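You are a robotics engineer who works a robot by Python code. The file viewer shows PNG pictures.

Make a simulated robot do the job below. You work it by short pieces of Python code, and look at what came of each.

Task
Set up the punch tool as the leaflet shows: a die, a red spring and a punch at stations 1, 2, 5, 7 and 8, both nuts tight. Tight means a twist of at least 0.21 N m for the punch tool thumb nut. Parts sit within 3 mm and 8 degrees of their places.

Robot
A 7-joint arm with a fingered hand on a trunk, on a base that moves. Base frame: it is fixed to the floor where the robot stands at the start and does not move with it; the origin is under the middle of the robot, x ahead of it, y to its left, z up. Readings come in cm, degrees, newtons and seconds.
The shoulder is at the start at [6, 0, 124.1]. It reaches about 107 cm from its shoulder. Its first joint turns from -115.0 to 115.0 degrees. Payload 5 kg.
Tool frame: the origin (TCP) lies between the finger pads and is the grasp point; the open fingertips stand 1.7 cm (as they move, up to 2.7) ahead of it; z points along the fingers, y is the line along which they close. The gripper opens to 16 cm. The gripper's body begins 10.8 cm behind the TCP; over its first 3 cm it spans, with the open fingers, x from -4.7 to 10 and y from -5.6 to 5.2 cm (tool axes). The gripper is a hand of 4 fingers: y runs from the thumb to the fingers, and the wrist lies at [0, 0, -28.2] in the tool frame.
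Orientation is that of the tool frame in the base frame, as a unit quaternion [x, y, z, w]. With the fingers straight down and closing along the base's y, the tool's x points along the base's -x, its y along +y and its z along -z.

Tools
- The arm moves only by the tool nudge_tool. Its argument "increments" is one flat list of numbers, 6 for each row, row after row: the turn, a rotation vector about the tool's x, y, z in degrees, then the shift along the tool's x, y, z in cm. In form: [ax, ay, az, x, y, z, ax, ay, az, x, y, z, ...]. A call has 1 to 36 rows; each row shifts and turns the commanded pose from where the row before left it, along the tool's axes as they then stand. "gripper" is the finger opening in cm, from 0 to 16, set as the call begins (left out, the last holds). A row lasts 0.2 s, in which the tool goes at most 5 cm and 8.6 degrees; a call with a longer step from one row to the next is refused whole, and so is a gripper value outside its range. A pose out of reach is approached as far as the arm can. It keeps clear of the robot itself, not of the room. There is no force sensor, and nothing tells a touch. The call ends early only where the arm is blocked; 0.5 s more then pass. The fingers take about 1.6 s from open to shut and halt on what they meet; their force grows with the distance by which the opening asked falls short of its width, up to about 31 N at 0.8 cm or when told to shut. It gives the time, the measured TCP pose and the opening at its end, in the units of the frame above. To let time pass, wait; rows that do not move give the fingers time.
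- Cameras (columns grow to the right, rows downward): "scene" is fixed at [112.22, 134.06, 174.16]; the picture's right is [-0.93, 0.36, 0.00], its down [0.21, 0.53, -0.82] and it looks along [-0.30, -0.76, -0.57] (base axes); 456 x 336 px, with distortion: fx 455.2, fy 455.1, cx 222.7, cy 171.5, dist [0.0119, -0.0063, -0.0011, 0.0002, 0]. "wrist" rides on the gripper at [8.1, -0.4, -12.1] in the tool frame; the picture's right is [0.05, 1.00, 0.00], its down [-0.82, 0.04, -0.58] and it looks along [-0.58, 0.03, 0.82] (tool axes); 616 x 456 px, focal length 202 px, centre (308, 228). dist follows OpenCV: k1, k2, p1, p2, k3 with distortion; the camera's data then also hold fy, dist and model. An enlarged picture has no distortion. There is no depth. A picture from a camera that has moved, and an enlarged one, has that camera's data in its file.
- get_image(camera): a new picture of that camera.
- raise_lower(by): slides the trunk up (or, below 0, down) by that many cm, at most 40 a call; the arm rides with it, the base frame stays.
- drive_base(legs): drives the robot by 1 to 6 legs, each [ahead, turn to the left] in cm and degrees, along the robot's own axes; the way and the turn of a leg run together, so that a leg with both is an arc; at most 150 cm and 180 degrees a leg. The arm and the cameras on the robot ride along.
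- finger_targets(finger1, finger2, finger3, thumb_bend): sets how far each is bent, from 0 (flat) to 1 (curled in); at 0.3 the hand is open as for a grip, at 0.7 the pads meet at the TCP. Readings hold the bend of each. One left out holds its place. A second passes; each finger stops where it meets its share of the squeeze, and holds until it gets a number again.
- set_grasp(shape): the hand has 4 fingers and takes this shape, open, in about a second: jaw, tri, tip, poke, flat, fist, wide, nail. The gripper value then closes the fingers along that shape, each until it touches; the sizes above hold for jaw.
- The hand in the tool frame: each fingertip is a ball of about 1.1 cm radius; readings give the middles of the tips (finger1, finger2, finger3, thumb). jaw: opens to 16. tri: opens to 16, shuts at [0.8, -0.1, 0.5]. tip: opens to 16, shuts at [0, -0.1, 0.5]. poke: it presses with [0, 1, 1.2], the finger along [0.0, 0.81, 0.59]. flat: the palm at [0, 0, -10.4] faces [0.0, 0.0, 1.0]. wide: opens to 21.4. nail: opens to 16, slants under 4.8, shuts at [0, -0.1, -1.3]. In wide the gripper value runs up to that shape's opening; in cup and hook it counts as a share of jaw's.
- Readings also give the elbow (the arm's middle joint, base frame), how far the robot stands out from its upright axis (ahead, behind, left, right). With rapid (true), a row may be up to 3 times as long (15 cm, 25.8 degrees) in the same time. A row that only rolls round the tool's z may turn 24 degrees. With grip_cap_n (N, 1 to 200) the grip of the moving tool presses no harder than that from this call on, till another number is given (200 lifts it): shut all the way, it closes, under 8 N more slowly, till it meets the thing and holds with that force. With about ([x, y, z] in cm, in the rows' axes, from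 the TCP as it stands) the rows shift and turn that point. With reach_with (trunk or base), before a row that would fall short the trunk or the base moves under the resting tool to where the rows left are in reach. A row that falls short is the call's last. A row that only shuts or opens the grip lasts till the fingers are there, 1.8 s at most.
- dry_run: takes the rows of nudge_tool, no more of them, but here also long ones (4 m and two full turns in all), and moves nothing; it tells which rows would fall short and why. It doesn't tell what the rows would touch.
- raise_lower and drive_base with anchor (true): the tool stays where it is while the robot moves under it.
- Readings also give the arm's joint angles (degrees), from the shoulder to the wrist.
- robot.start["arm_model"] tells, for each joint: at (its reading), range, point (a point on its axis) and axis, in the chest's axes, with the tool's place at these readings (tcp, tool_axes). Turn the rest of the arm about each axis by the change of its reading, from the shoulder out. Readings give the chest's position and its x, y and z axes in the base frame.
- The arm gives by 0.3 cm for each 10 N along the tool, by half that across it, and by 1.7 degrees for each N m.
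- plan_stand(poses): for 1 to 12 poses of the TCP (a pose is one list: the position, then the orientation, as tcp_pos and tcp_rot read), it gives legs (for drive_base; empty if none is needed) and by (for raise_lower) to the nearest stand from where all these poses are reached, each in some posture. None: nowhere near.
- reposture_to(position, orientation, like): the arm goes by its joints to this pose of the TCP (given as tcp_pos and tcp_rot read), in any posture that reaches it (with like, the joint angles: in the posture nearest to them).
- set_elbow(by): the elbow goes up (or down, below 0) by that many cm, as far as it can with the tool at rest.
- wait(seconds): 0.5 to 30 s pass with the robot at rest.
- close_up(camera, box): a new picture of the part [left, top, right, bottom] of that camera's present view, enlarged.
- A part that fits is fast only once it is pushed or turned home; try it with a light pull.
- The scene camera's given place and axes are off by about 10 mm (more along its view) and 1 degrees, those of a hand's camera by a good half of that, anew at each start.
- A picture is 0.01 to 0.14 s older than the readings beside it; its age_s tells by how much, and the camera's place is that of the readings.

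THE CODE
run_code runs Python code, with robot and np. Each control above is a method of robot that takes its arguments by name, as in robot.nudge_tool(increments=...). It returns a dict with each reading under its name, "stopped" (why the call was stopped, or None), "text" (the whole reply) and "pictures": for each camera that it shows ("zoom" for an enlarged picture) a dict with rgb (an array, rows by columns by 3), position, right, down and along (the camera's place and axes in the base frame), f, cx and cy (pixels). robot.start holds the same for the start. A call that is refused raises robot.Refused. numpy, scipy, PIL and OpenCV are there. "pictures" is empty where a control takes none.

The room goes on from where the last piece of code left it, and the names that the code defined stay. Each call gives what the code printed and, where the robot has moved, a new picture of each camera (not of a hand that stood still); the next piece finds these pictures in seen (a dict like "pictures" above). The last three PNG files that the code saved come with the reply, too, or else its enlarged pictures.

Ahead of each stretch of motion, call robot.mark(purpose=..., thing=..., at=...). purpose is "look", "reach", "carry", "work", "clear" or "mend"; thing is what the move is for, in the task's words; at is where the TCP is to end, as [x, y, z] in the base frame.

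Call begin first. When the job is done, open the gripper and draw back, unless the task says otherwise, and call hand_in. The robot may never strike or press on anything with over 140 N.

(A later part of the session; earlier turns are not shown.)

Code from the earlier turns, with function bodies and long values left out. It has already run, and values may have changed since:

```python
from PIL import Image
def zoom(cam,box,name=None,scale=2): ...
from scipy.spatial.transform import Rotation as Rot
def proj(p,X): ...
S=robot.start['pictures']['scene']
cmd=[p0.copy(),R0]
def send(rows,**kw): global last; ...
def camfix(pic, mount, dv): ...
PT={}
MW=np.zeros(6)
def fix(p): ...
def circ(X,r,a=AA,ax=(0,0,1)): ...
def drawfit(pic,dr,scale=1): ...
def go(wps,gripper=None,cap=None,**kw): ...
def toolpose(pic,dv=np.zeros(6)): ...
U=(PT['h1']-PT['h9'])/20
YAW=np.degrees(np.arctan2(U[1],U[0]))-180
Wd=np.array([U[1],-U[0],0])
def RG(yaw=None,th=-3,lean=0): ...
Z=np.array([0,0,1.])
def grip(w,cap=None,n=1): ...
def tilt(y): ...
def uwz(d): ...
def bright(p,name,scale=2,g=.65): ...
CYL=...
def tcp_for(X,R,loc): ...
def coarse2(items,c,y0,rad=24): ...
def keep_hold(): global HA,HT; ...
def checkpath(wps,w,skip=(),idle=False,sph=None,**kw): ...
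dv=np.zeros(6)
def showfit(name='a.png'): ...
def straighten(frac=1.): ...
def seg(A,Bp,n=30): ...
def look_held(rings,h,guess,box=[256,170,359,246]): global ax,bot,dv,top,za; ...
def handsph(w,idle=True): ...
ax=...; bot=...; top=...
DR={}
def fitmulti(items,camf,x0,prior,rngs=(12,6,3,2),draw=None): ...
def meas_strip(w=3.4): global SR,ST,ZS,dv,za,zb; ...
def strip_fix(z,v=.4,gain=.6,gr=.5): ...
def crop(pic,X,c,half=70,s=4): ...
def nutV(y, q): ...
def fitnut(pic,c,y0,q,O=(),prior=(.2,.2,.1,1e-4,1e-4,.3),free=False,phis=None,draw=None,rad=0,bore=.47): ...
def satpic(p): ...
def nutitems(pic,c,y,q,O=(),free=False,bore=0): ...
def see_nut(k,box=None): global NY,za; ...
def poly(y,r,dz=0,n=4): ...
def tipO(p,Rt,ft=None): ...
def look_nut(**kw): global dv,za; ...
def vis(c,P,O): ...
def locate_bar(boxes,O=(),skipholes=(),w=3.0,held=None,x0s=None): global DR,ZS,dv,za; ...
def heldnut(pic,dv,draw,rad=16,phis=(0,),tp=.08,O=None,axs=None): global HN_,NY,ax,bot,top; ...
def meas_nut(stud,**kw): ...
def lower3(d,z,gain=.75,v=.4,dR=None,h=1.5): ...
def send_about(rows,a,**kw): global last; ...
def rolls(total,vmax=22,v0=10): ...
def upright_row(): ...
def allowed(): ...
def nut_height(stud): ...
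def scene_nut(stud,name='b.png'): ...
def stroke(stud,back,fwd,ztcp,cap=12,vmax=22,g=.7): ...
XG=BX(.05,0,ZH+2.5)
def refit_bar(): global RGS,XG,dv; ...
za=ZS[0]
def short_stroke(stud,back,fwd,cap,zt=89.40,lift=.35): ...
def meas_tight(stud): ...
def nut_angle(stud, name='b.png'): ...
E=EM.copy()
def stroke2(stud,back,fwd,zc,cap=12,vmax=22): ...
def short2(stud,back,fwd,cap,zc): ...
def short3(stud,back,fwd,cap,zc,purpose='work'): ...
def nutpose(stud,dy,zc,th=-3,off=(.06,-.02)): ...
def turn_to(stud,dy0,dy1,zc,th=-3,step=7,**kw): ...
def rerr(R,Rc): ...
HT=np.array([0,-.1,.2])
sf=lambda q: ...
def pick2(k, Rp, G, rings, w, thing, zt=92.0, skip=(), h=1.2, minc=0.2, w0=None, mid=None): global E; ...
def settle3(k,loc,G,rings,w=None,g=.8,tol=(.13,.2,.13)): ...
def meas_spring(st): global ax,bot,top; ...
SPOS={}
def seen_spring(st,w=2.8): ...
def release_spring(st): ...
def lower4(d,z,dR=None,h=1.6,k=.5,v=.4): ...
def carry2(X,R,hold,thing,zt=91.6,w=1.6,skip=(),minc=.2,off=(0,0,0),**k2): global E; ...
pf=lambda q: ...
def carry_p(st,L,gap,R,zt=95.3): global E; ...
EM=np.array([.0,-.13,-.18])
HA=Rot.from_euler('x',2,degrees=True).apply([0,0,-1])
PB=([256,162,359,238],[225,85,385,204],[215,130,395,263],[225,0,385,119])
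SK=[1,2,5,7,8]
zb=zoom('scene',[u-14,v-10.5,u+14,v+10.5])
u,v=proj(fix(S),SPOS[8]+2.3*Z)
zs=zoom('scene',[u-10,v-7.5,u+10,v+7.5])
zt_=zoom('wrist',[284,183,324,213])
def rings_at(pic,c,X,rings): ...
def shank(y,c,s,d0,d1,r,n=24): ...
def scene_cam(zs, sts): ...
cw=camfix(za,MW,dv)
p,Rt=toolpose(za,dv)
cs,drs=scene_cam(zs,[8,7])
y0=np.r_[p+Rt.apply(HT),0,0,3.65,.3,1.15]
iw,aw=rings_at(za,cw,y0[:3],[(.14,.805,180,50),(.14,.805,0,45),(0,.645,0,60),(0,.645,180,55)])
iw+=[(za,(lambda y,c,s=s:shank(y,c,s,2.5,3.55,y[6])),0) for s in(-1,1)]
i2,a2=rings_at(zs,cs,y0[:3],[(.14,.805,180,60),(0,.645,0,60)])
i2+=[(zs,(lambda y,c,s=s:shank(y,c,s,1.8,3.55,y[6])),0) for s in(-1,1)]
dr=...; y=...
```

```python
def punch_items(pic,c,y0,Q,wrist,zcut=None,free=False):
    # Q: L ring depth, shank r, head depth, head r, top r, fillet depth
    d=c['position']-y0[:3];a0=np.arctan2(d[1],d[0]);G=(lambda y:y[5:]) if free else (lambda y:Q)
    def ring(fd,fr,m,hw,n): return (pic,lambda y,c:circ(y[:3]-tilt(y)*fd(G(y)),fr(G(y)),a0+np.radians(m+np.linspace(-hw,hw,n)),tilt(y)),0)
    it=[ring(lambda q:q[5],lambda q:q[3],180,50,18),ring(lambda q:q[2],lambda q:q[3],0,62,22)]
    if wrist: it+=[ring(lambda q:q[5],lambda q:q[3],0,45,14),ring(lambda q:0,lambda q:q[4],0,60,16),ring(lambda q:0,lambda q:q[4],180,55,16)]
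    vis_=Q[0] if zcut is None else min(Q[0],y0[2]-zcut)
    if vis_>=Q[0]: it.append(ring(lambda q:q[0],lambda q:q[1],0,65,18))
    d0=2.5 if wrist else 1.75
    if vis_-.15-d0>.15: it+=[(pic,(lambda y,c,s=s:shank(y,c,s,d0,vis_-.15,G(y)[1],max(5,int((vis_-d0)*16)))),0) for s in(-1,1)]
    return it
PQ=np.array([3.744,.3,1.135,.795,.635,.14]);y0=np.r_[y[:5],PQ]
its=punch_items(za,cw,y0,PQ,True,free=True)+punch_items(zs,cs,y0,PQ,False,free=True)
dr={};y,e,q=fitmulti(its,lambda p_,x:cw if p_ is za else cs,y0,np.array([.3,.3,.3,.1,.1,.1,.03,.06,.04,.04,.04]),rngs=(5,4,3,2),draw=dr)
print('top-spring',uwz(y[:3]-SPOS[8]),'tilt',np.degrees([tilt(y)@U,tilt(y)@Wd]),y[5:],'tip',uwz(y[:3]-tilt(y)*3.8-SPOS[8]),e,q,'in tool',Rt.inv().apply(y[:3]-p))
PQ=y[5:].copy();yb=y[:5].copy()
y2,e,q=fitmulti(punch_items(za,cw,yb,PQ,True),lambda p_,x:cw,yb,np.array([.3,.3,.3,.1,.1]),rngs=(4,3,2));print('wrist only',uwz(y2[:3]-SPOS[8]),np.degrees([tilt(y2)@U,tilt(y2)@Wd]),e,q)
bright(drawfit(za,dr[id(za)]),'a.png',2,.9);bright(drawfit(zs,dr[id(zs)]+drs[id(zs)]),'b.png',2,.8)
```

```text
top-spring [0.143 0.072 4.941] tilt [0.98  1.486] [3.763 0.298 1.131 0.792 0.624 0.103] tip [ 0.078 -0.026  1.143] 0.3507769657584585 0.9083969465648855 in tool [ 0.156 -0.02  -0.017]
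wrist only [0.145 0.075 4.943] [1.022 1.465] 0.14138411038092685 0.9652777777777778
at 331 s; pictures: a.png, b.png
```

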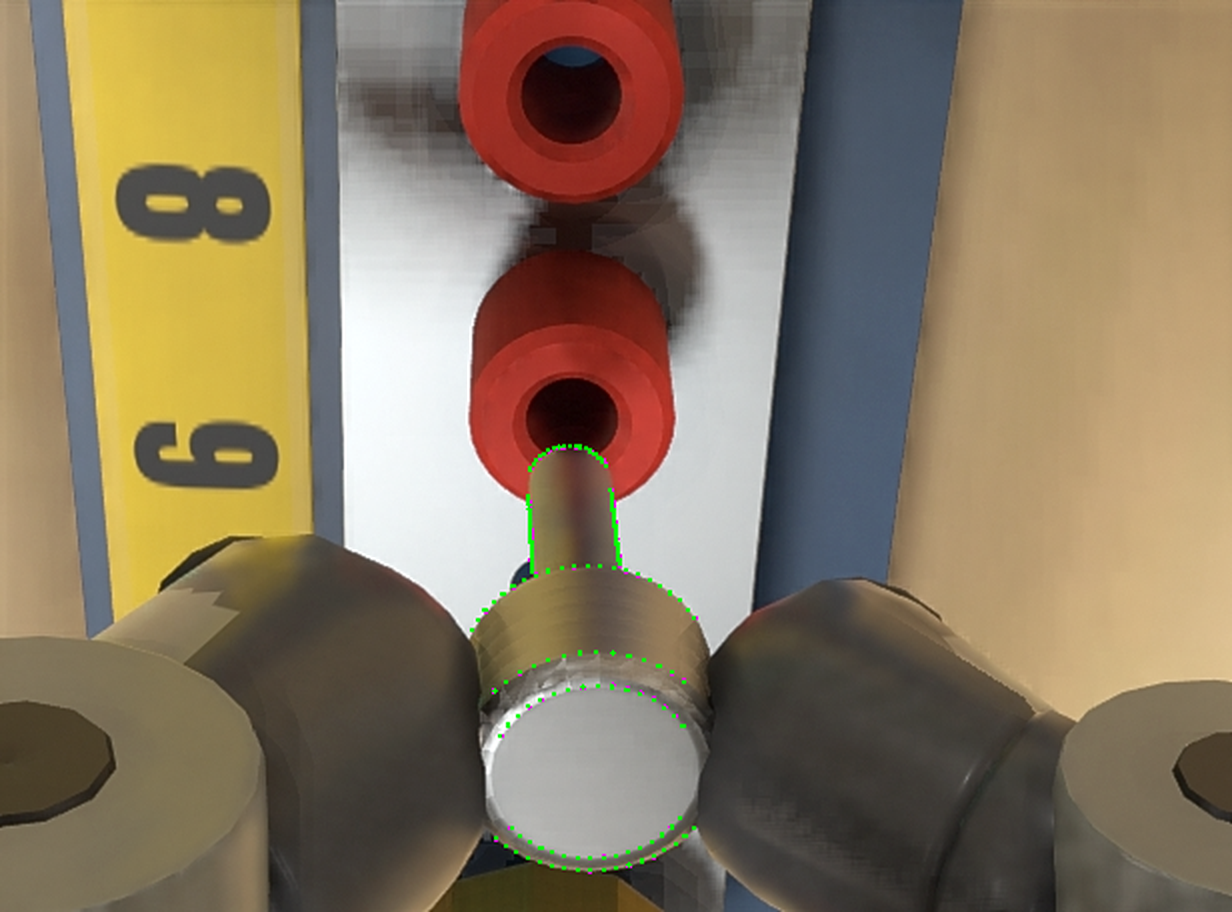

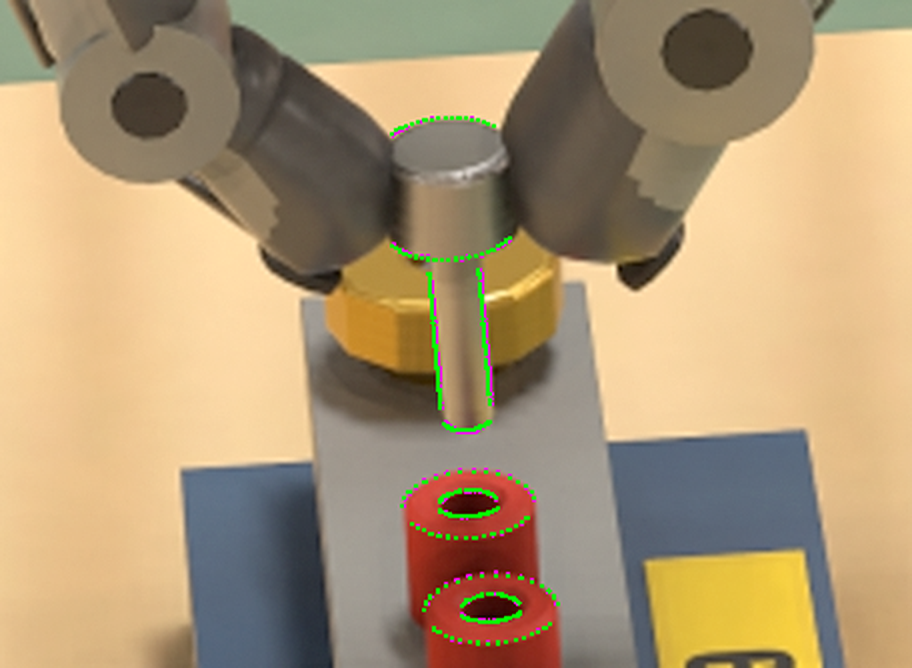

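```python
LP=3.8
SSH=np.array([-.022,-.004])
def scam(zs):
    c=fix(zs);q=dict(c);q['position']=c['position']+SSH[0]*c['right']+SSH[1]*c['down'];return q
def meas_punch(st,inside=False,rad=14,shift=None):
    global top,ax,bot,zs,SSH,PY
    locate_bar(PB,held=(HT,HA,3.8,.8),w=1.4,skipholes=SK);cw=camfix(za,MW,dv);p,Rt=toolpose(za,dv)
    u,v=proj(fix(S),SPOS[st]+2.0*Z);zs=zoom('scene',[u-10,v-7.5,u+10,v+7.5])
    if shift:
        c_,_=scene_cam(zs,shift);c0=fix(zs);SSH=np.array([(c_['position']-c0['position'])@c0[a] for a in('right','down')])
    cs=scam(zs);a=Rt.apply(HA);y0=np.r_[p+Rt.apply(HT),a[:2]/a[2]];zc=89.26 if inside else None
    if rad: y0=coarse2(punch_items(za,cw,y0,PQ,True,zc)[:5],cw,y0,rad)
    its=punch_items(za,cw,y0,PQ,True,zc)+punch_items(zs,cs,y0,PQ,False,zc);dr={}
    y,e,q=fitmulti(its,lambda p_,x:cw if p_ is za else cs,y0,np.array([.15,.15,.15,.04,.04]),rngs=(7,4,3,2),draw=dr);PY=y
    top=y[:3];ax=tilt(y);bot=top-LP*ax;keep_hold();H=PT['g%d'%st];d=bot-H
    print('tip - hole',uwz(d),'tip - spring',uwz(bot-SPOS[st]),'tilt',np.degrees([ax@U,ax@Wd]),'in tool',HT,'med %.2f good %.2f'%(e,q))
    # the spring, from its near side
    its,_=rings_at(za,cw,SPOS[st],[(1.5,.8,0,80),(.1,.8,0,85)]+([] if top[2]<91.6 else [(0,.46,0,70)]))
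    ys,e,q=fitmulti(its,lambda p_,x:cw,np.r_[SPOS[st],0,0],np.array([.1,.1,.01,.01,.01]),rngs=(8,4,2),draw=dr);print('  spring - hole',uwz(ys[:3]-H)[:2],'tilt',np.degrees([tilt(ys)@U,tilt(ys)@Wd]),'med %.2f good %.2f'%(e,q))
    A=drawfit(za,dr[id(za)]+DR.get(id(za),[]))['rgb'];Bm=np.array(Image.fromarray(np.array(drawfit(zs,dr[id(zs)])['rgb']).astype(np.uint8)).resize((622,456)))
    bright({'rgb':np.hstack([A,Bm])},'a.png',1.2,.85);return d
top=yb[:3];ax=tilt(yb);bot=top-LP*ax;keep_hold();d=bot-PT['g8']
lower4(d-[0,0,1.6],.15,dR=straighten(.9),h=LP,k=.4,v=.6);d=meas_punch(8)
```

```text
t 332.0 stopped None tcp [68.73, -7.54, 93.22] cmd [68.605 -7.44  93.369] drot [ 0.28   0.098 -0.201] w 1.27 J [-8.6, 30.6, -4.2, 124.8, -0.9, 25.0, 7.2]
locate [ 0.124  0.037 -0.002] [-0.051 -0.05  -0.225] med 0.22 good 0.97 n 24 tool-cmd [ 0.199 -0.183 -0.194]
tip - hole [0.02  0.141 1.723] tip - spring [0.067 0.068 0.161] tilt [0.068 0.483] in tool [ 0.149 -0.019 -0.004] med 0.32 good 0.94
  spring - hole [-0.106  0.09 ] tilt [ 0.018 -0.003] med 0.12 good 0.87
at 332 s; pictures: scene, wrist, a.png
```

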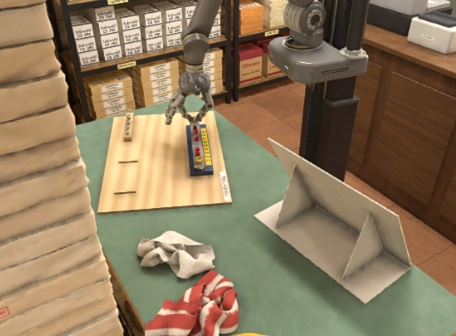

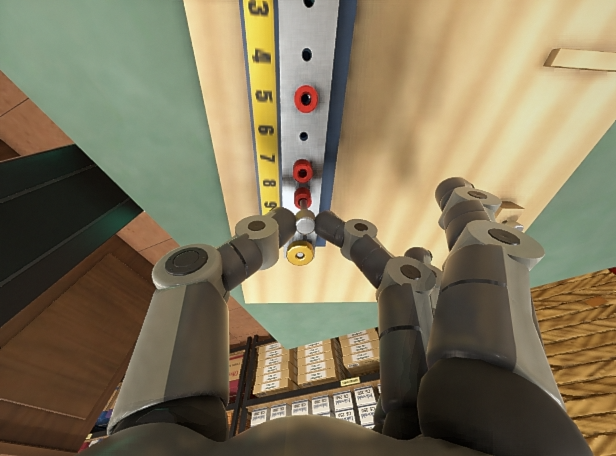

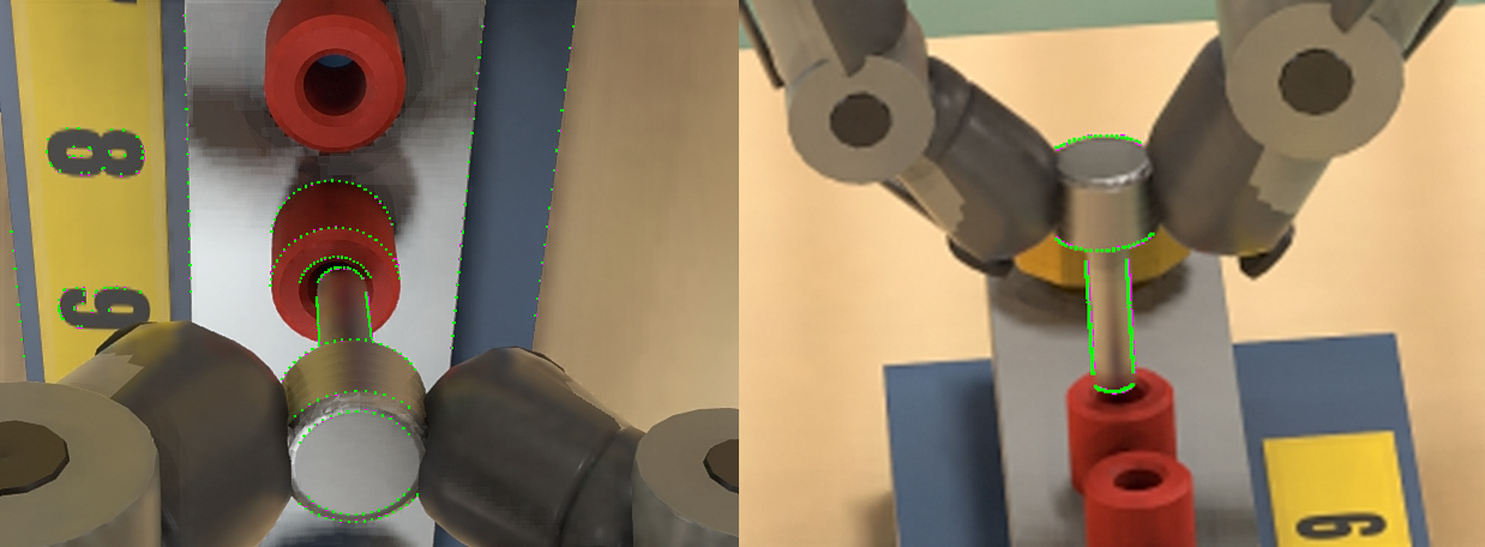

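```python
def lower5(d,z,aim=(0,0),k=.4,v=.5,first=.08,dR=None):
    p,Rt=toolpose(za,dv);adj=k*(p-cmd[0]-EM);dd=np.array(d)-adj-aim[0]*U-aim[1]*Wd
    t=cmd[0]-[dd[0],dd[1],dd[2]-z];R1=cmd[1]
    if dR is not None: R1=dR*cmd[1];b=HT-LP*HA;t=t+cmd[1].apply(b)-R1.apply(b)
    m=np.r_[t[:2],max(t[2],cmd[0][2]-first)]
    rows=[list(np.degrees((cmd[1].inv()*R1).as_rotvec()))+list(cmd[1].inv().apply(m-cmd[0]))]
    dz=m[2]-t[2];n=int(np.ceil(dz/v))
    rows+=[[0,0,0,*R1.inv().apply([0,0,-dz/n])]]*n if n else []
    return send(rows)
lower5(d,.3,aim=(-.04,.03));d=meas_punch(8,inside=True)
```

```text
t 333.2 stopped None tcp [68.74, -7.56, 91.82] cmd [68.562 -7.49  91.94 ] drot [ 0.28   0.098 -0.201] w 1.27 J [-8.2, 32.5, -3.8, 124.6, -0.2, 23.0, 7.4]
locate [ 0.142 -0.077  0.097] [ 0.157  0.076 -0.076] med 0.22 good 0.96 n 22 tool-cmd [ 0.272 -0.208 -0.133]
tip - hole [-0.027  0.168  0.366] tip - spring [ 0.021  0.095 -1.197] tilt [-0.113  0.848] in tool [ 0.156 -0.015 -0.013] med 0.22 good 0.95
  spring - hole [-0.047  0.144] tilt [-0.036  0.033] med 0.13 good 0.83
at 333 s; pictures: scene, wrist, a.png
```

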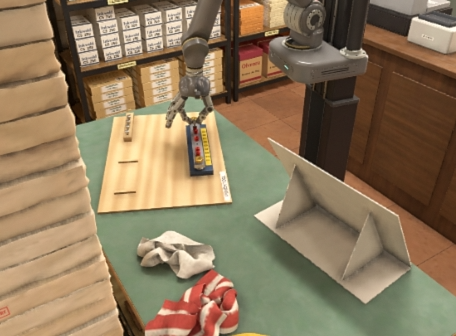

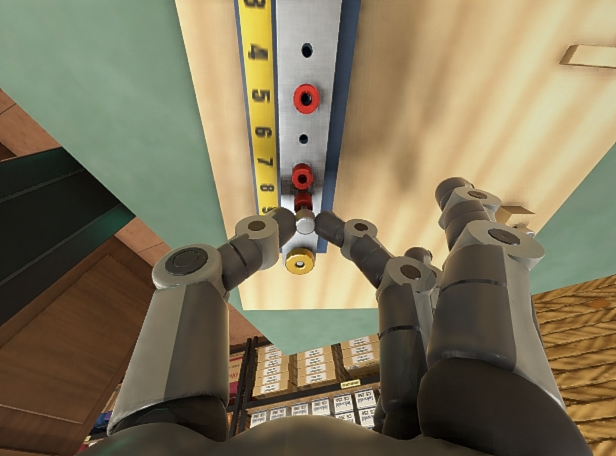

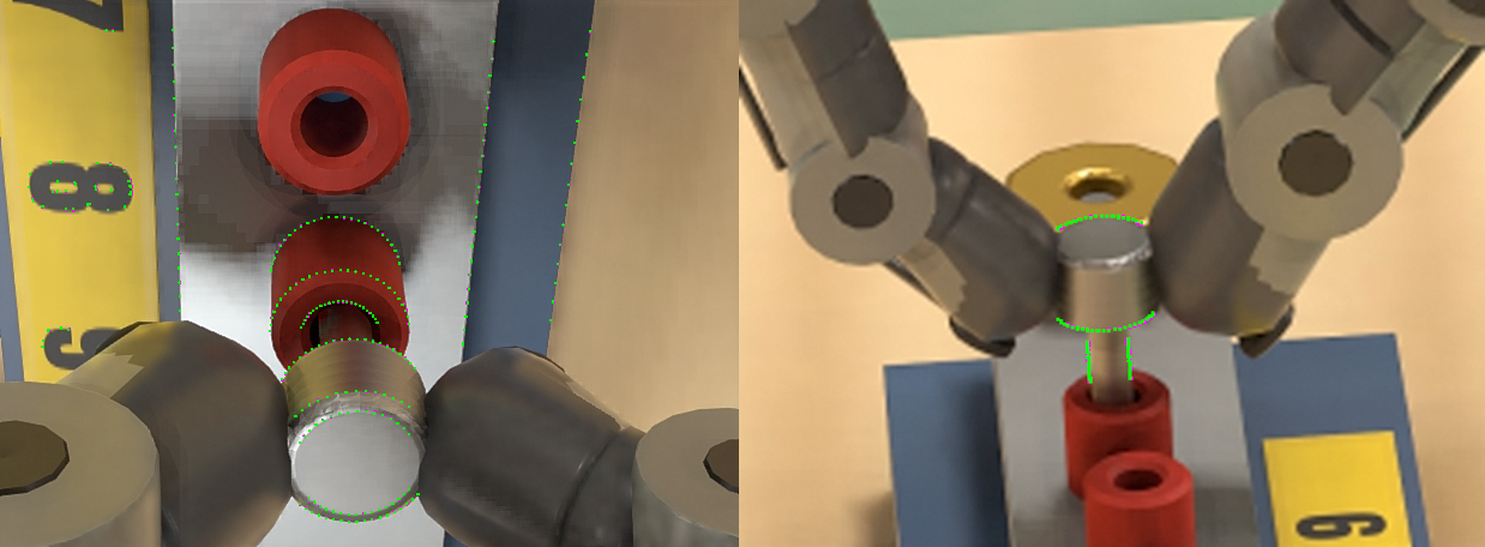

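```python
go([(cmd[0]-.11*Wd+.01*U-.1*Z,cmd[1])],v=.3,vstart=.3,vend=.3);d=meas_punch(8,inside=True)
```

```text
t 333.9 stopped None tcp [68.5, -7.58, 91.8] cmd [68.458 -7.452 91.84 ] drot [ 0.28   0.098 -0.201] w 1.27 J [-8.2, 32.4, -3.8, 125.0, 0.0, 22.6, 7.5]
locate [ 0.145 -0.065  0.01 ] [ 0.072 -0.073  0.005] med 0.21 good 0.97 n 23 tool-cmd [ 0.129 -0.225 -0.071]
tip - hole [-0.06  -0.092  0.335] tip - spring [-0.013 -0.165 -1.227] tilt [-0.189  1.066] in tool [ 0.16  -0.016 -0.021] med 0.23 good 0.94
  spring - hole [-0.042  0.021] tilt [-0.133 -0.059] med 0.13 good 0.82
at 334 s; pictures: scene, wrist, a.png
```

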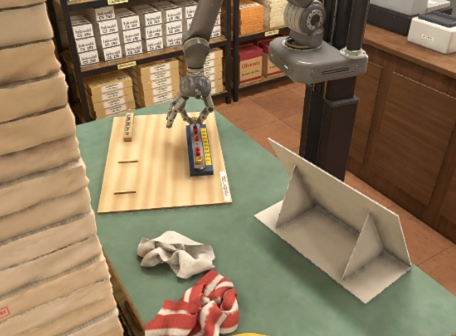

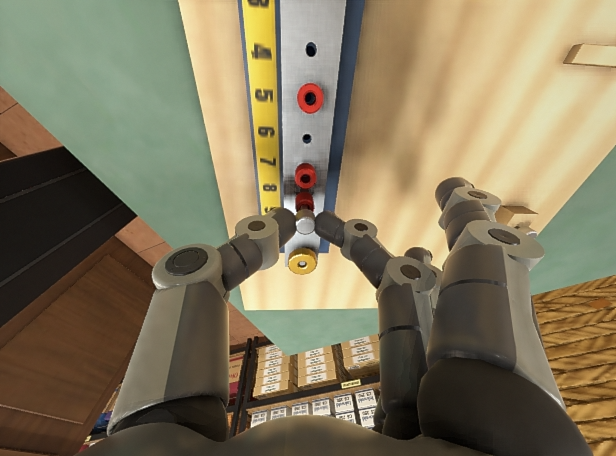

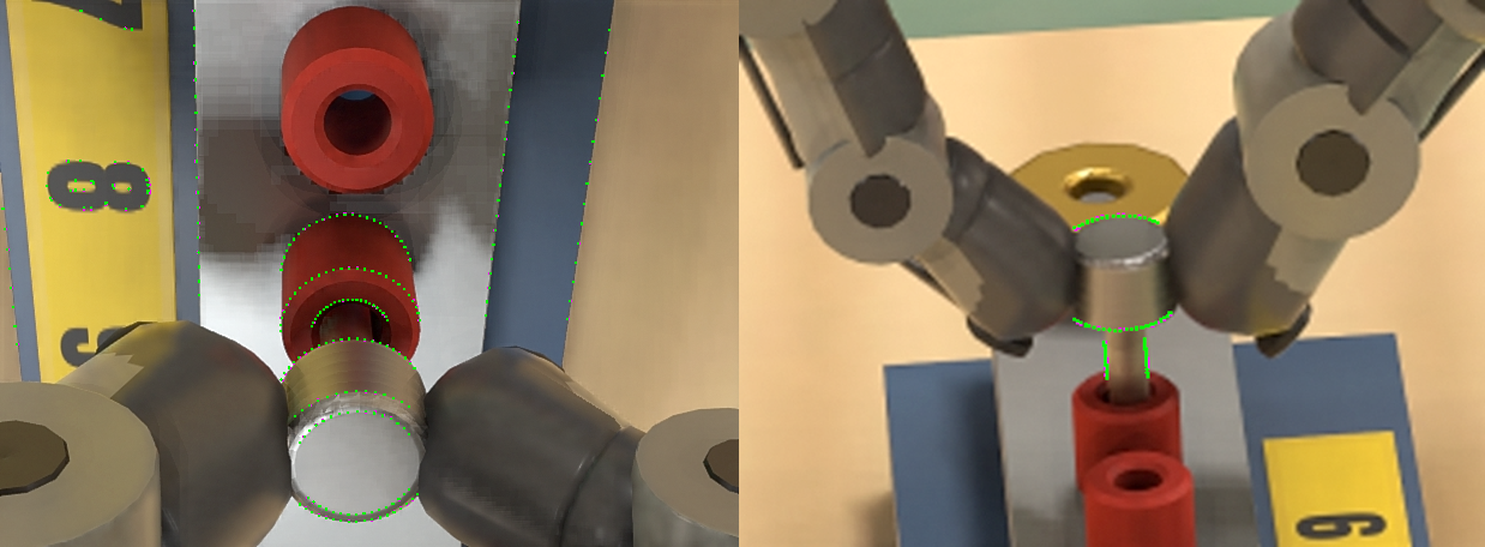

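```python
go([(cmd[0]-.03*Wd+.04*U-.72*Z,cmd[1])],v=.3,vstart=.3,vend=.3);d=meas_punch(8,inside=True)
```

```text
t 334.9 stopped None tcp [68.49, -7.29, 91.03] cmd [68.439 -7.405 91.12 ] drot [ 0.26  -0.058 -0.367] w 1.27 J [-8.3, 33.5, -3.6, 124.8, 0.4, 21.5, 7.9]
locate [ 0.165 -0.097 -0.021] [ 0.095 -0.105 -0.024] med 0.21 good 0.96 n 22 tool-cmd [ 0.167 -0.155 -0.095]
tip - hole [ 0.007 -0.046 -0.4  ] tip - spring [ 0.054 -0.12  -1.962] tilt [0.759 0.168] in tool [ 0.174 -0.019 -0.03 ] med 0.14 good 0.95
  spring - hole [ 0.003 -0.044] tilt [-0.017  0.012] med 0.11 good 0.83
at 335 s; pictures: scene, wrist, a.png
```

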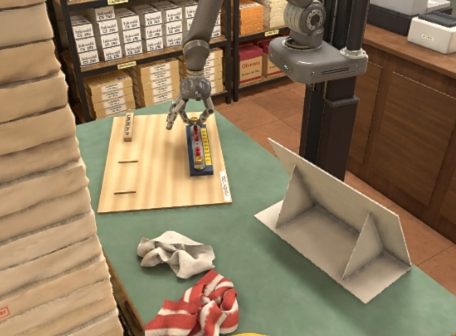

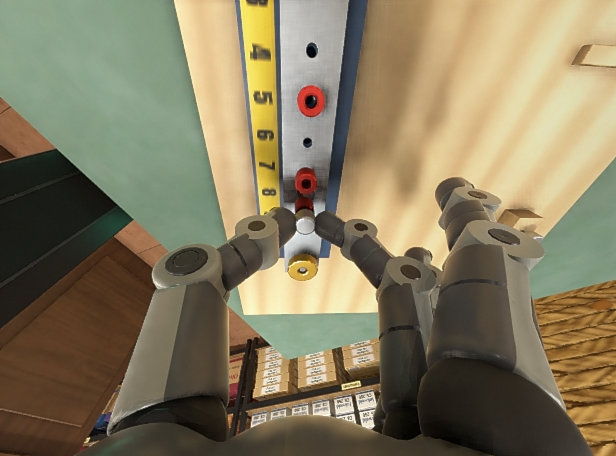

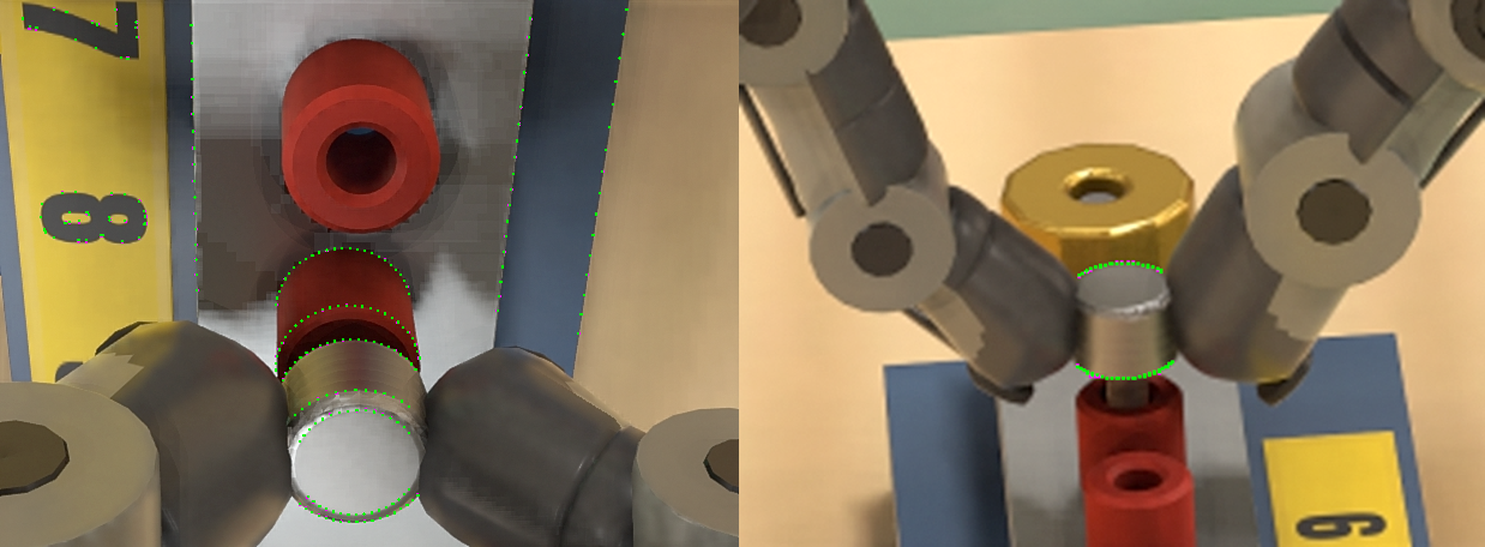

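```python
def seat_punch(st,d):
    go([(cmd[0]-(d[2]+1.03)*Z-.3*np.r_[(top-PT['g%d'%st])[:2],0],cmd[1])],v=.35,vstart=.35,vend=.25);return meas_punch(st,inside=True)
def release_punch(st):
    global HT,HA
    robot.mark(purpose='clear',thing='punch',at=list(cmd[0]));grip(2.9)
    CYL['on%d'%st]=[PT['g%d'%st]+2.8*Z,.8];d=meas_punch(st,inside=True);print('top over strip',top[2]-XG[2]);return d
d=seat_punch(8,d)
if d[2]<-.88: release_punch(8)
```

```text
t 335.6 stopped None tcp [68.45, -7.42, 90.27] cmd [68.445 -7.425 90.49 ] drot [ 0.441  0.077 -0.201] w 1.28 J [-8.1, 34.6, -3.5, 124.6, 0.7, 20.6, 8.0]
locate [ 0.099 -0.066  0.024] [ 0.027 -0.069  0.052] med 0.21 good 0.95 n 22 tool-cmd [ 0.142 -0.123 -0.087]
tip - hole [-0.029 -0.04  -1.055] tip - spring [ 0.018 -0.114 -2.618] tilt [ 1.081 -0.207] in tool [ 0.151 -0.017  0.003] med 0.21 good 0.94
  spring - hole [-0.047 -0.037] tilt [-1.818  0.238] med 0.42 good 0.83
t 337.1 stopped None tcp [68.44, -7.4, 90.27] cmd [68.445 -7.425 90.49 ] drot [ 0.441  0.077 -0.201] w 2.98 J [-8.1, 34.5, -3.4, 124.6, 0.8, 20.6, 8.0]
[[2.97, 12.27, -1.39], [-0.03, 2.55, 0.6], [-2.96, 12.06, -1.16], [-0.07, -2.74, 0.42]] [0.03, 0.63, 0.04, 0.63]
locate [ 0.105 -0.071  0.016] [ 0.048 -0.082 -0.054] med 0.22 good 0.95 n 22 tool-cmd [ 0.153 -0.111 -0.207]
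tip - hole [-0.011 -0.04  -1.097] tip - spring [ 0.037 -0.114 -2.659] tilt [0.933 0.13 ] in tool [ 0.147  0.001 -0.074] med 0.21 good 0.97
  spring - hole [-0.024 -0.025] tilt [-0.919  0.331] med 0.19 good 0.94
top over strip 2.7028408518842753
at 337 s; pictures: scene, wrist, a.png
```

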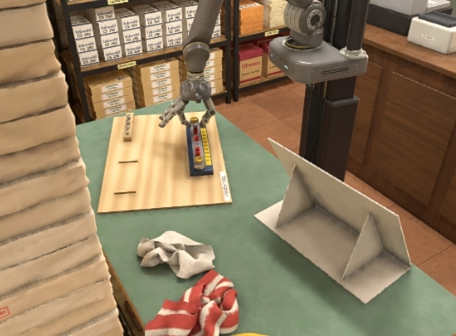

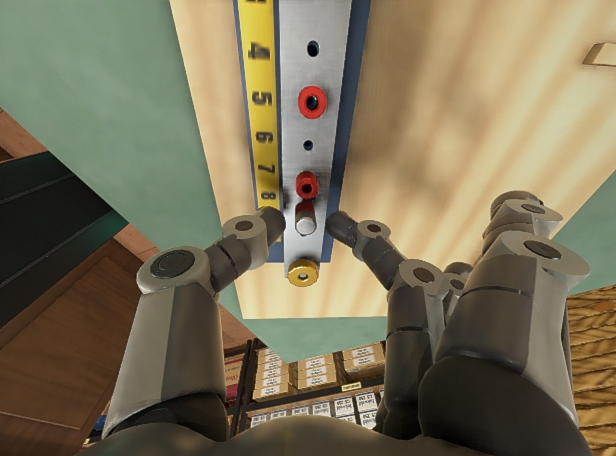

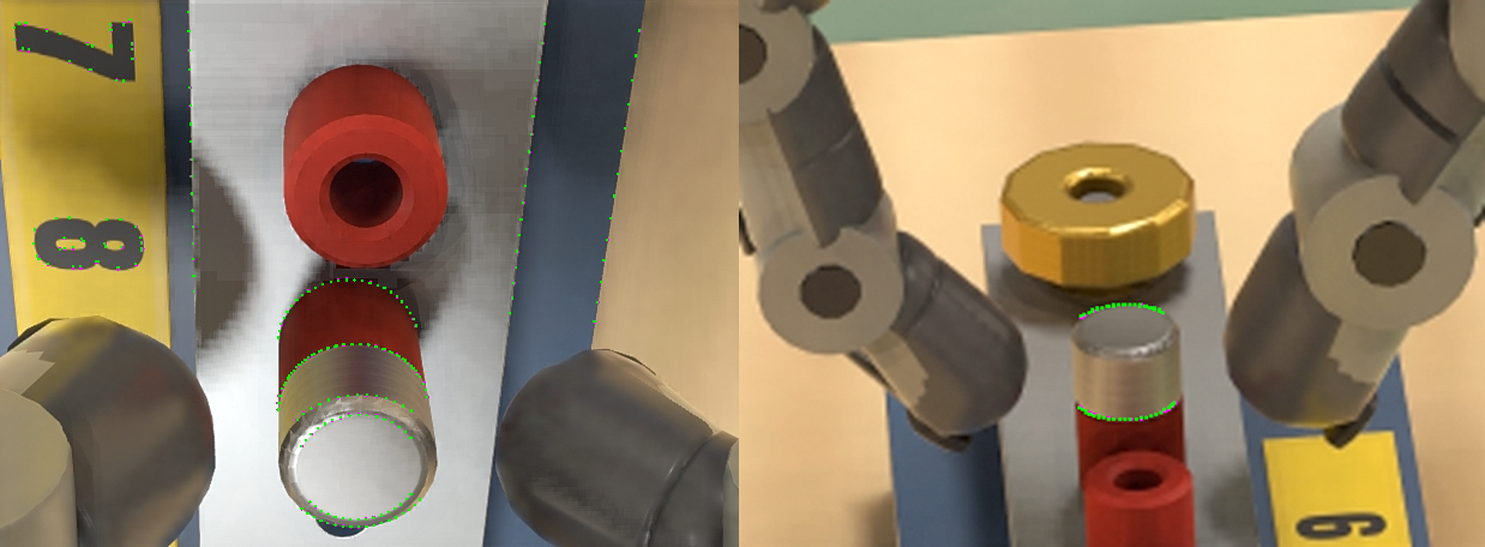

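```python
PUN=[(.103,.792,180,88),(.103,.792,0,80),(1.131,.792,0,75),(0,.624,0,178)]
PUNH=[(.103,.792,180,50),(.103,.792,0,45),(1.131,.792,0,62),(0,.624,0,60),(0,.624,180,55)]
GP=np.array([0,-.05,.08]);EM=np.array([.0,-.13,-.25])
loc=pick2('p2',RG(YAW,-2),GP,PUN,2.9,'punch',zt=93.8,h=1.3)
loc=settle3('p2',loc,GP-[0,0,.04],PUN,g=.6)
```

```text
path clearance (0.52, 'on8', 0) every row is in reach
t 340.0 stopped None tcp [89.7, -30.06, 88.32] cmd [ 89.416 -30.042  88.402] drot [ 0.28  -0.013 -0.352] w 2.98 J [13.4, 60.7, -3.7, 71.2, -9.7, 54.1, -19.2]
["joints allow a turn about the tool's z of: [240.0, -180.0]"]
p2 seen-known [0.095 0.024 0.155] in tool [-0.048 -0.39   1.372] med 0.30 good 0.94 tool-cmd [ 0.349 -0.071 -0.093]
t 340.7 stopped None tcp [89.44, -29.89, 86.94] cmd [ 89.257 -30.029  87.064] drot [ 0.12   0.008 -0.351] w 2.98 J [13.4, 61.4, -3.6, 71.9, -9.3, 52.4, -18.7]
p2 seen-known [-0.012  0.019  0.036] in tool [-0.073  0.001  0.198] med 0.29 good 0.90 tool-cmd [ 0.14  -0.074 -0.06 ]
at 341 s; pictures: scene, wrist, a.png
```

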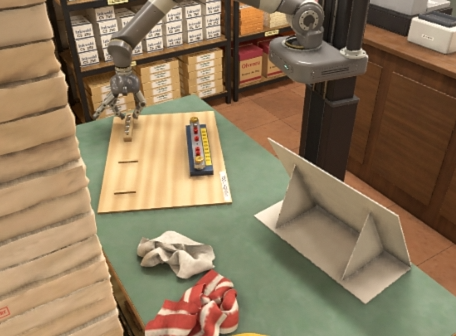

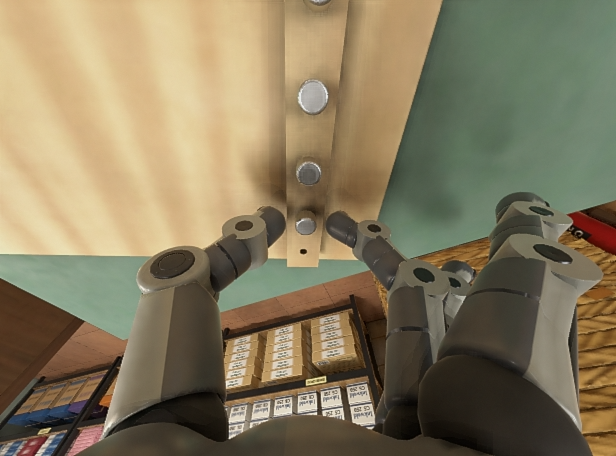

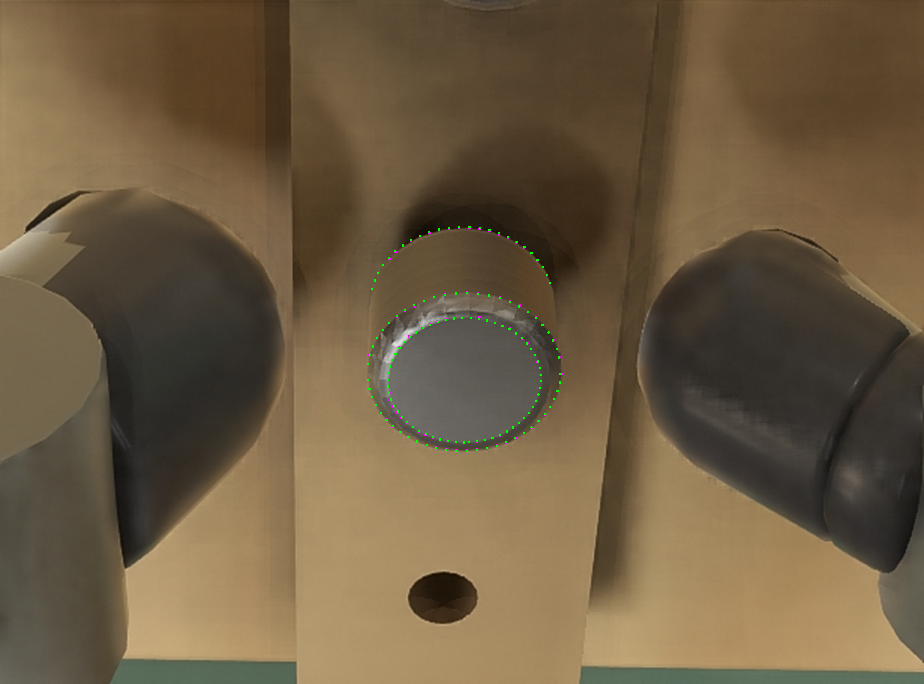

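```python
grip(0,8);g=look_held(PUNH,3.8,loc);assert abs(g[0])<.25 and g[2]<.4
HA=Rot.from_euler('x',2,degrees=True).apply([0,0,-1]);CYL.pop('p2');EM=np.array([.1,-.17,-.15])
carry_p(7,LP,.6,RG(YAW,-2.5));d=meas_punch(7,rad=20)
```

```text
t 342.0 stopped None tcp [89.43, -29.89, 86.93] cmd [ 89.257 -30.029  87.064] drot [ 0.12   0.008 -0.351] w 1.3 J [13.4, 61.4, -3.6, 71.9, -9.2, 52.4, -18.7]
[[2.98, 12.02, -1.21], [0.08, 1.48, 0.65], [-3.01, 11.58, -0.67], [-0.08, -1.95, 0.44]] [0.06, 0.68, 0.08, 0.66]
held top [ 89.298 -30.16   86.764] tilt u,w deg [ 0.499 -1.032] med 0.21 good 0.98
in tool [-0.091 -0.083  0.226]
path clearance (0.51, 'on7', 13) every row is in reach
t 345.3 stopped None tcp [69.44, -4.74, 93.94] cmd [69.225 -4.779 94.004] drot [ 0.208 -0.021 -0.191] w 1.31 J [-12.9, 30.8, -4.8, 122.5, -3.6, 28.7, 11.7]
["joints allow a turn about the tool's z of: [240.0, -230.0]"]
locate [-0.027 -0.096 -0.026] [ 0.043 -0.102 -0.087] med 0.19 good 0.97 n 26 tool-cmd [ 0.194 -0.172 -0.09 ]
tip - hole [-0.006  0.003  2.313] tip - spring [-0.007  0.043  0.744] tilt [0.698 0.728] in tool [-0.074 -0.045  0.144] med 0.36 good 0.93
  spring - hole [-0.053 -0.022] tilt [0.078 0.051] med 0.10 good 0.97
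at 345 s; pictures: scene, wrist, a.png
```

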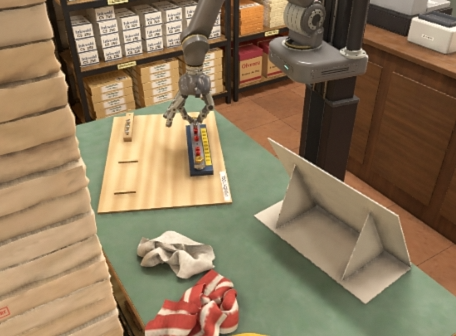

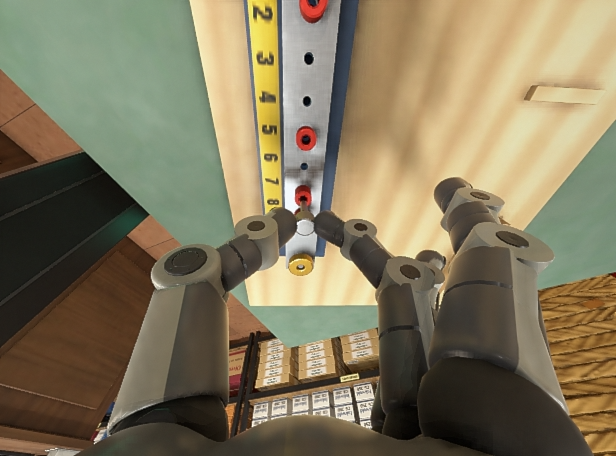

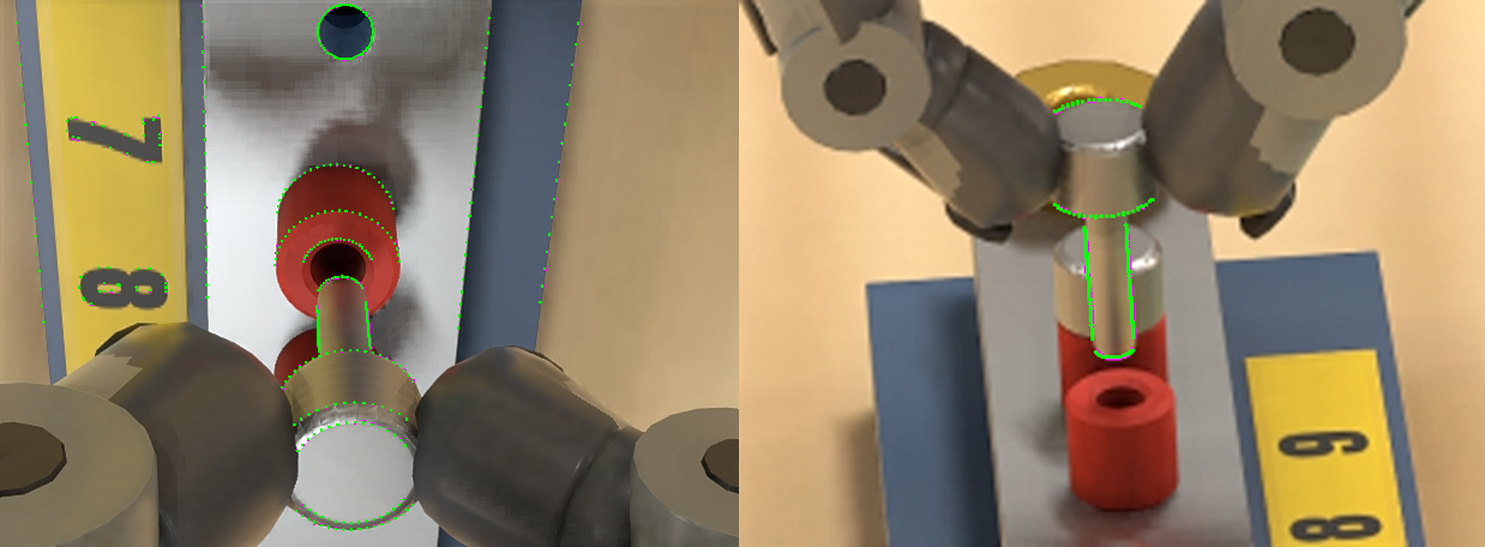

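```python
EM=np.array([.22,-.18,-.11])
lower5(d,.3,aim=(-.02,-.02),k=1);d=meas_punch(7,inside=True)
```

```text
t 346.7 stopped None tcp [69.35, -4.66, 91.9] cmd [69.173 -4.779 92.011] drot [ 0.299  0.048 -0.19 ] w 1.32 J [-12.6, 33.4, -4.4, 122.3, -2.5, 26.0, 12.2]
locate [ 0.014 -0.046 -0.04 ] [-0.038 -0.091  0.036] med 0.22 good 0.97 n 26 tool-cmd [ 0.151 -0.115 -0.044]
tip - hole [ 0.02  -0.129  0.349] tip - spring [ 0.019 -0.089 -1.219] tilt [0.606 1.195] in tool [-0.086 -0.041  0.161] med 0.21 good 0.92
  spring - hole [ 0.006 -0.069] tilt [ 0.015 -0.02 ] med 0.10 good 0.78
at 347 s; pictures: scene, wrist, a.png
```

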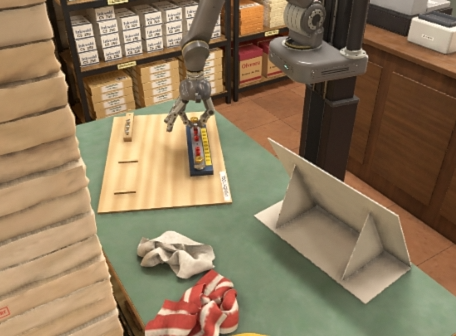

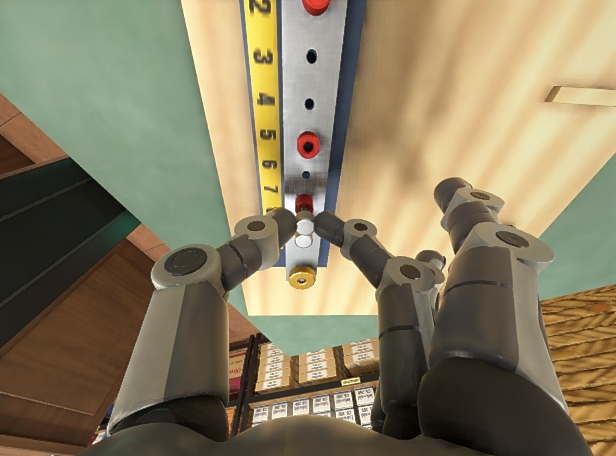

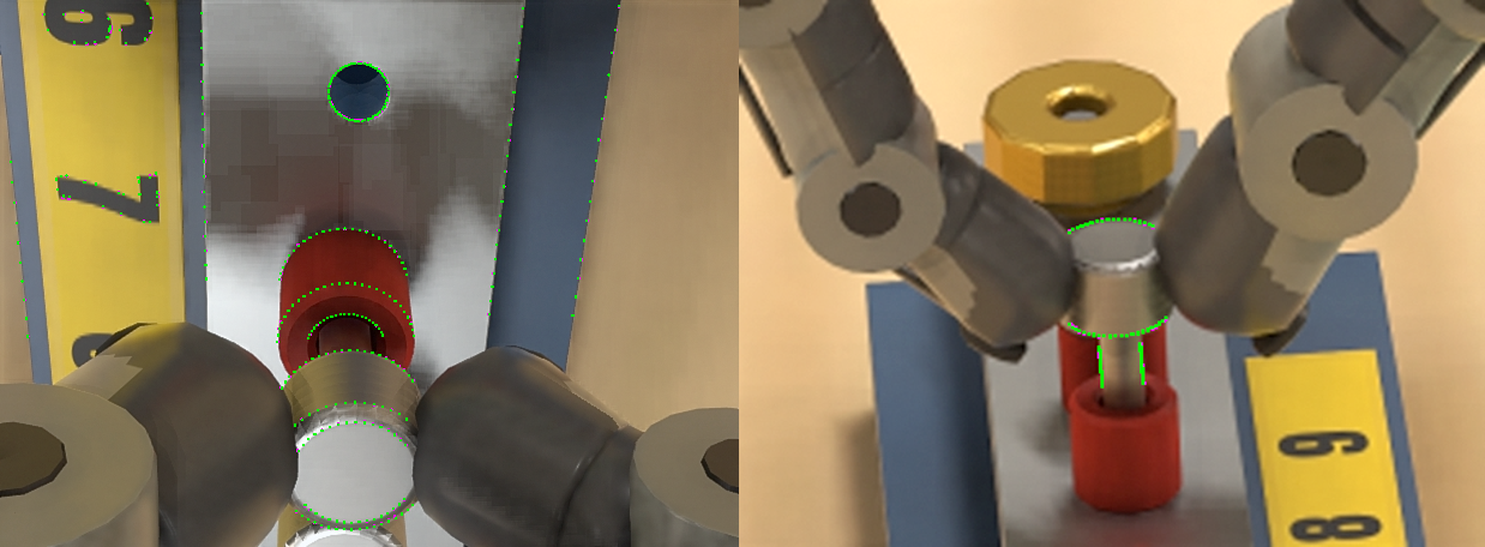

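```python
def feed(d,z,g=.55,aim=(0,0)):
    dd=np.array(d)-aim[0]*U-aim[1]*Wd;lat=-g*np.r_[dd[:2],0];dz=d[2]-z;n=int(np.ceil((dz-.08)/.3));Ri=cmd[1].inv()
    return send([[0,0,0,*Ri.apply(lat-.08*Z)]]+[[0,0,0,*Ri.apply(-(dz-.08)/n*Z)]]*n)
feed(d,-.4,g=.55);d=meas_punch(7,inside=True)
```

```text
t 347.9 stopped None tcp [69.35, -4.8, 91.09] cmd [69.238 -4.808 91.262] drot [ 0.229  0.139 -0.188] w 1.32 J [-12.5, 34.4, -4.2, 122.3, -2.1, 24.6, 12.5]
locate [ 0.131 -0.059 -0.007] [ 0.054 -0.032 -0.087] med 0.22 good 0.96 n 26 tool-cmd [ 0.042 -0.116 -0.119]
tip - hole [-0.011 -0.046 -0.453] tip - spring [-0.012 -0.006 -2.022] tilt [ 0.687 -0.576] in tool [-0.071 -0.041  0.138] med 0.20 good 0.94
  spring - hole [ 0.011 -0.069] tilt [-0.005  0.001] med 0.15 good 0.72
at 348 s; pictures: scene, wrist, a.png
```

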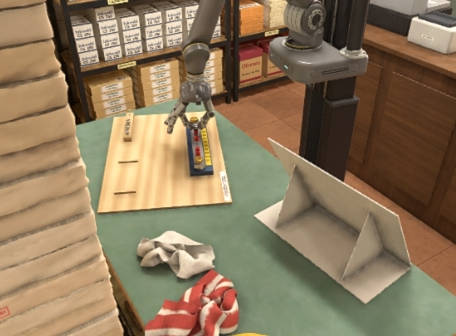

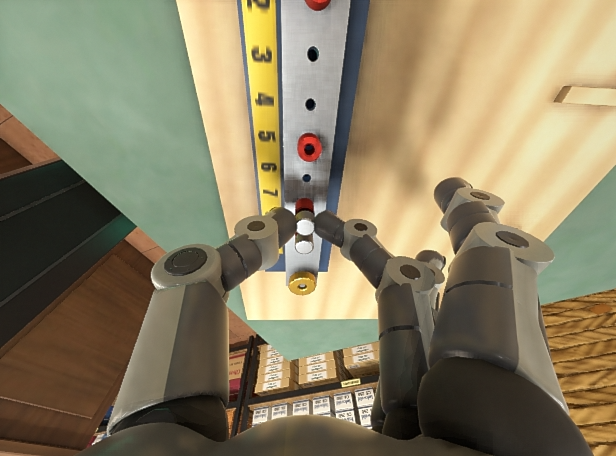

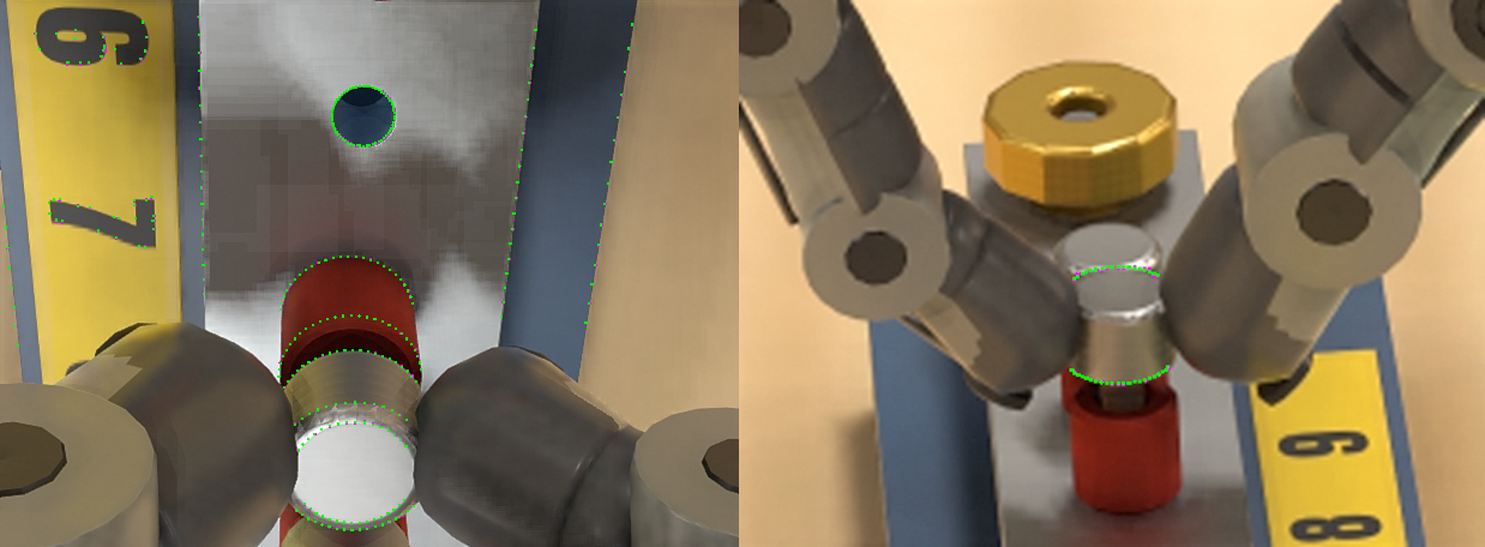

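```python
def seat_punch(st,d):
    go([(cmd[0]-(d[2]+1.08)*Z-.4*np.r_[(top-PT['g%d'%st])[:2],0],cmd[1])],v=.35,vstart=.35,vend=.25);return meas_punch(st,inside=True)
d=seat_punch(7,d)
if d[2]<-.93: release_punch(7)
```

```text
t 348.8 stopped None tcp [69.25, -4.97, 90.63] cmd [69.267 -4.83  90.635] drot [ 0.229  0.139 -0.188] w 1.32 J [-12.3, 35.2, -4.1, 122.1, -1.9, 24.0, 12.5]
locate [ 0.101 -0.092  0.015] [ 0.042 -0.058 -0.005] med 0.23 good 0.97 n 25 tool-cmd [ 0.041 -0.173 -0.024]
tip - hole [-0.074 -0.046 -0.991] tip - spring [-0.075 -0.006 -2.56 ] tilt [0.519 0.149] in tool [-0.076 -0.04   0.144] med 0.22 good 0.94
  spring - hole [ 0.005 -0.064] tilt [-0.052  0.074] med 0.11 good 0.76
t 350.3 stopped None tcp [69.26, -4.97, 90.62] cmd [69.267 -4.83  90.635] drot [ 0.299  0.048 -0.19 ] w 2.87 J [-12.3, 35.2, -4.1, 122.1, -1.9, 24.0, 12.5]
[[3.05, 12.37, -1.46], [0.0, 2.47, 0.59], [-3.04, 12.09, -1.16], [-0.03, -2.67, 0.4]] [0.02, 0.63, 0.04, 0.63]
locate [ 0.089 -0.084  0.017] [ 0.044 -0.055 -0.006] med 0.22 good 0.97 n 25 tool-cmd [ 0.051 -0.171 -0.035]
tip - hole [-0.063 -0.047 -1.103] tip - spring [-0.064 -0.007 -2.671] tilt [0.602 0.311] in tool [-0.065 -0.044  0.245] med 0.21 good 0.96
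  spring - hole [ 0.001 -0.061] tilt [-0.11   0.006] med 0.12 good 0.78
top over strip 2.697319994135327
at 350 s; pictures: scene, wrist, a.png
```

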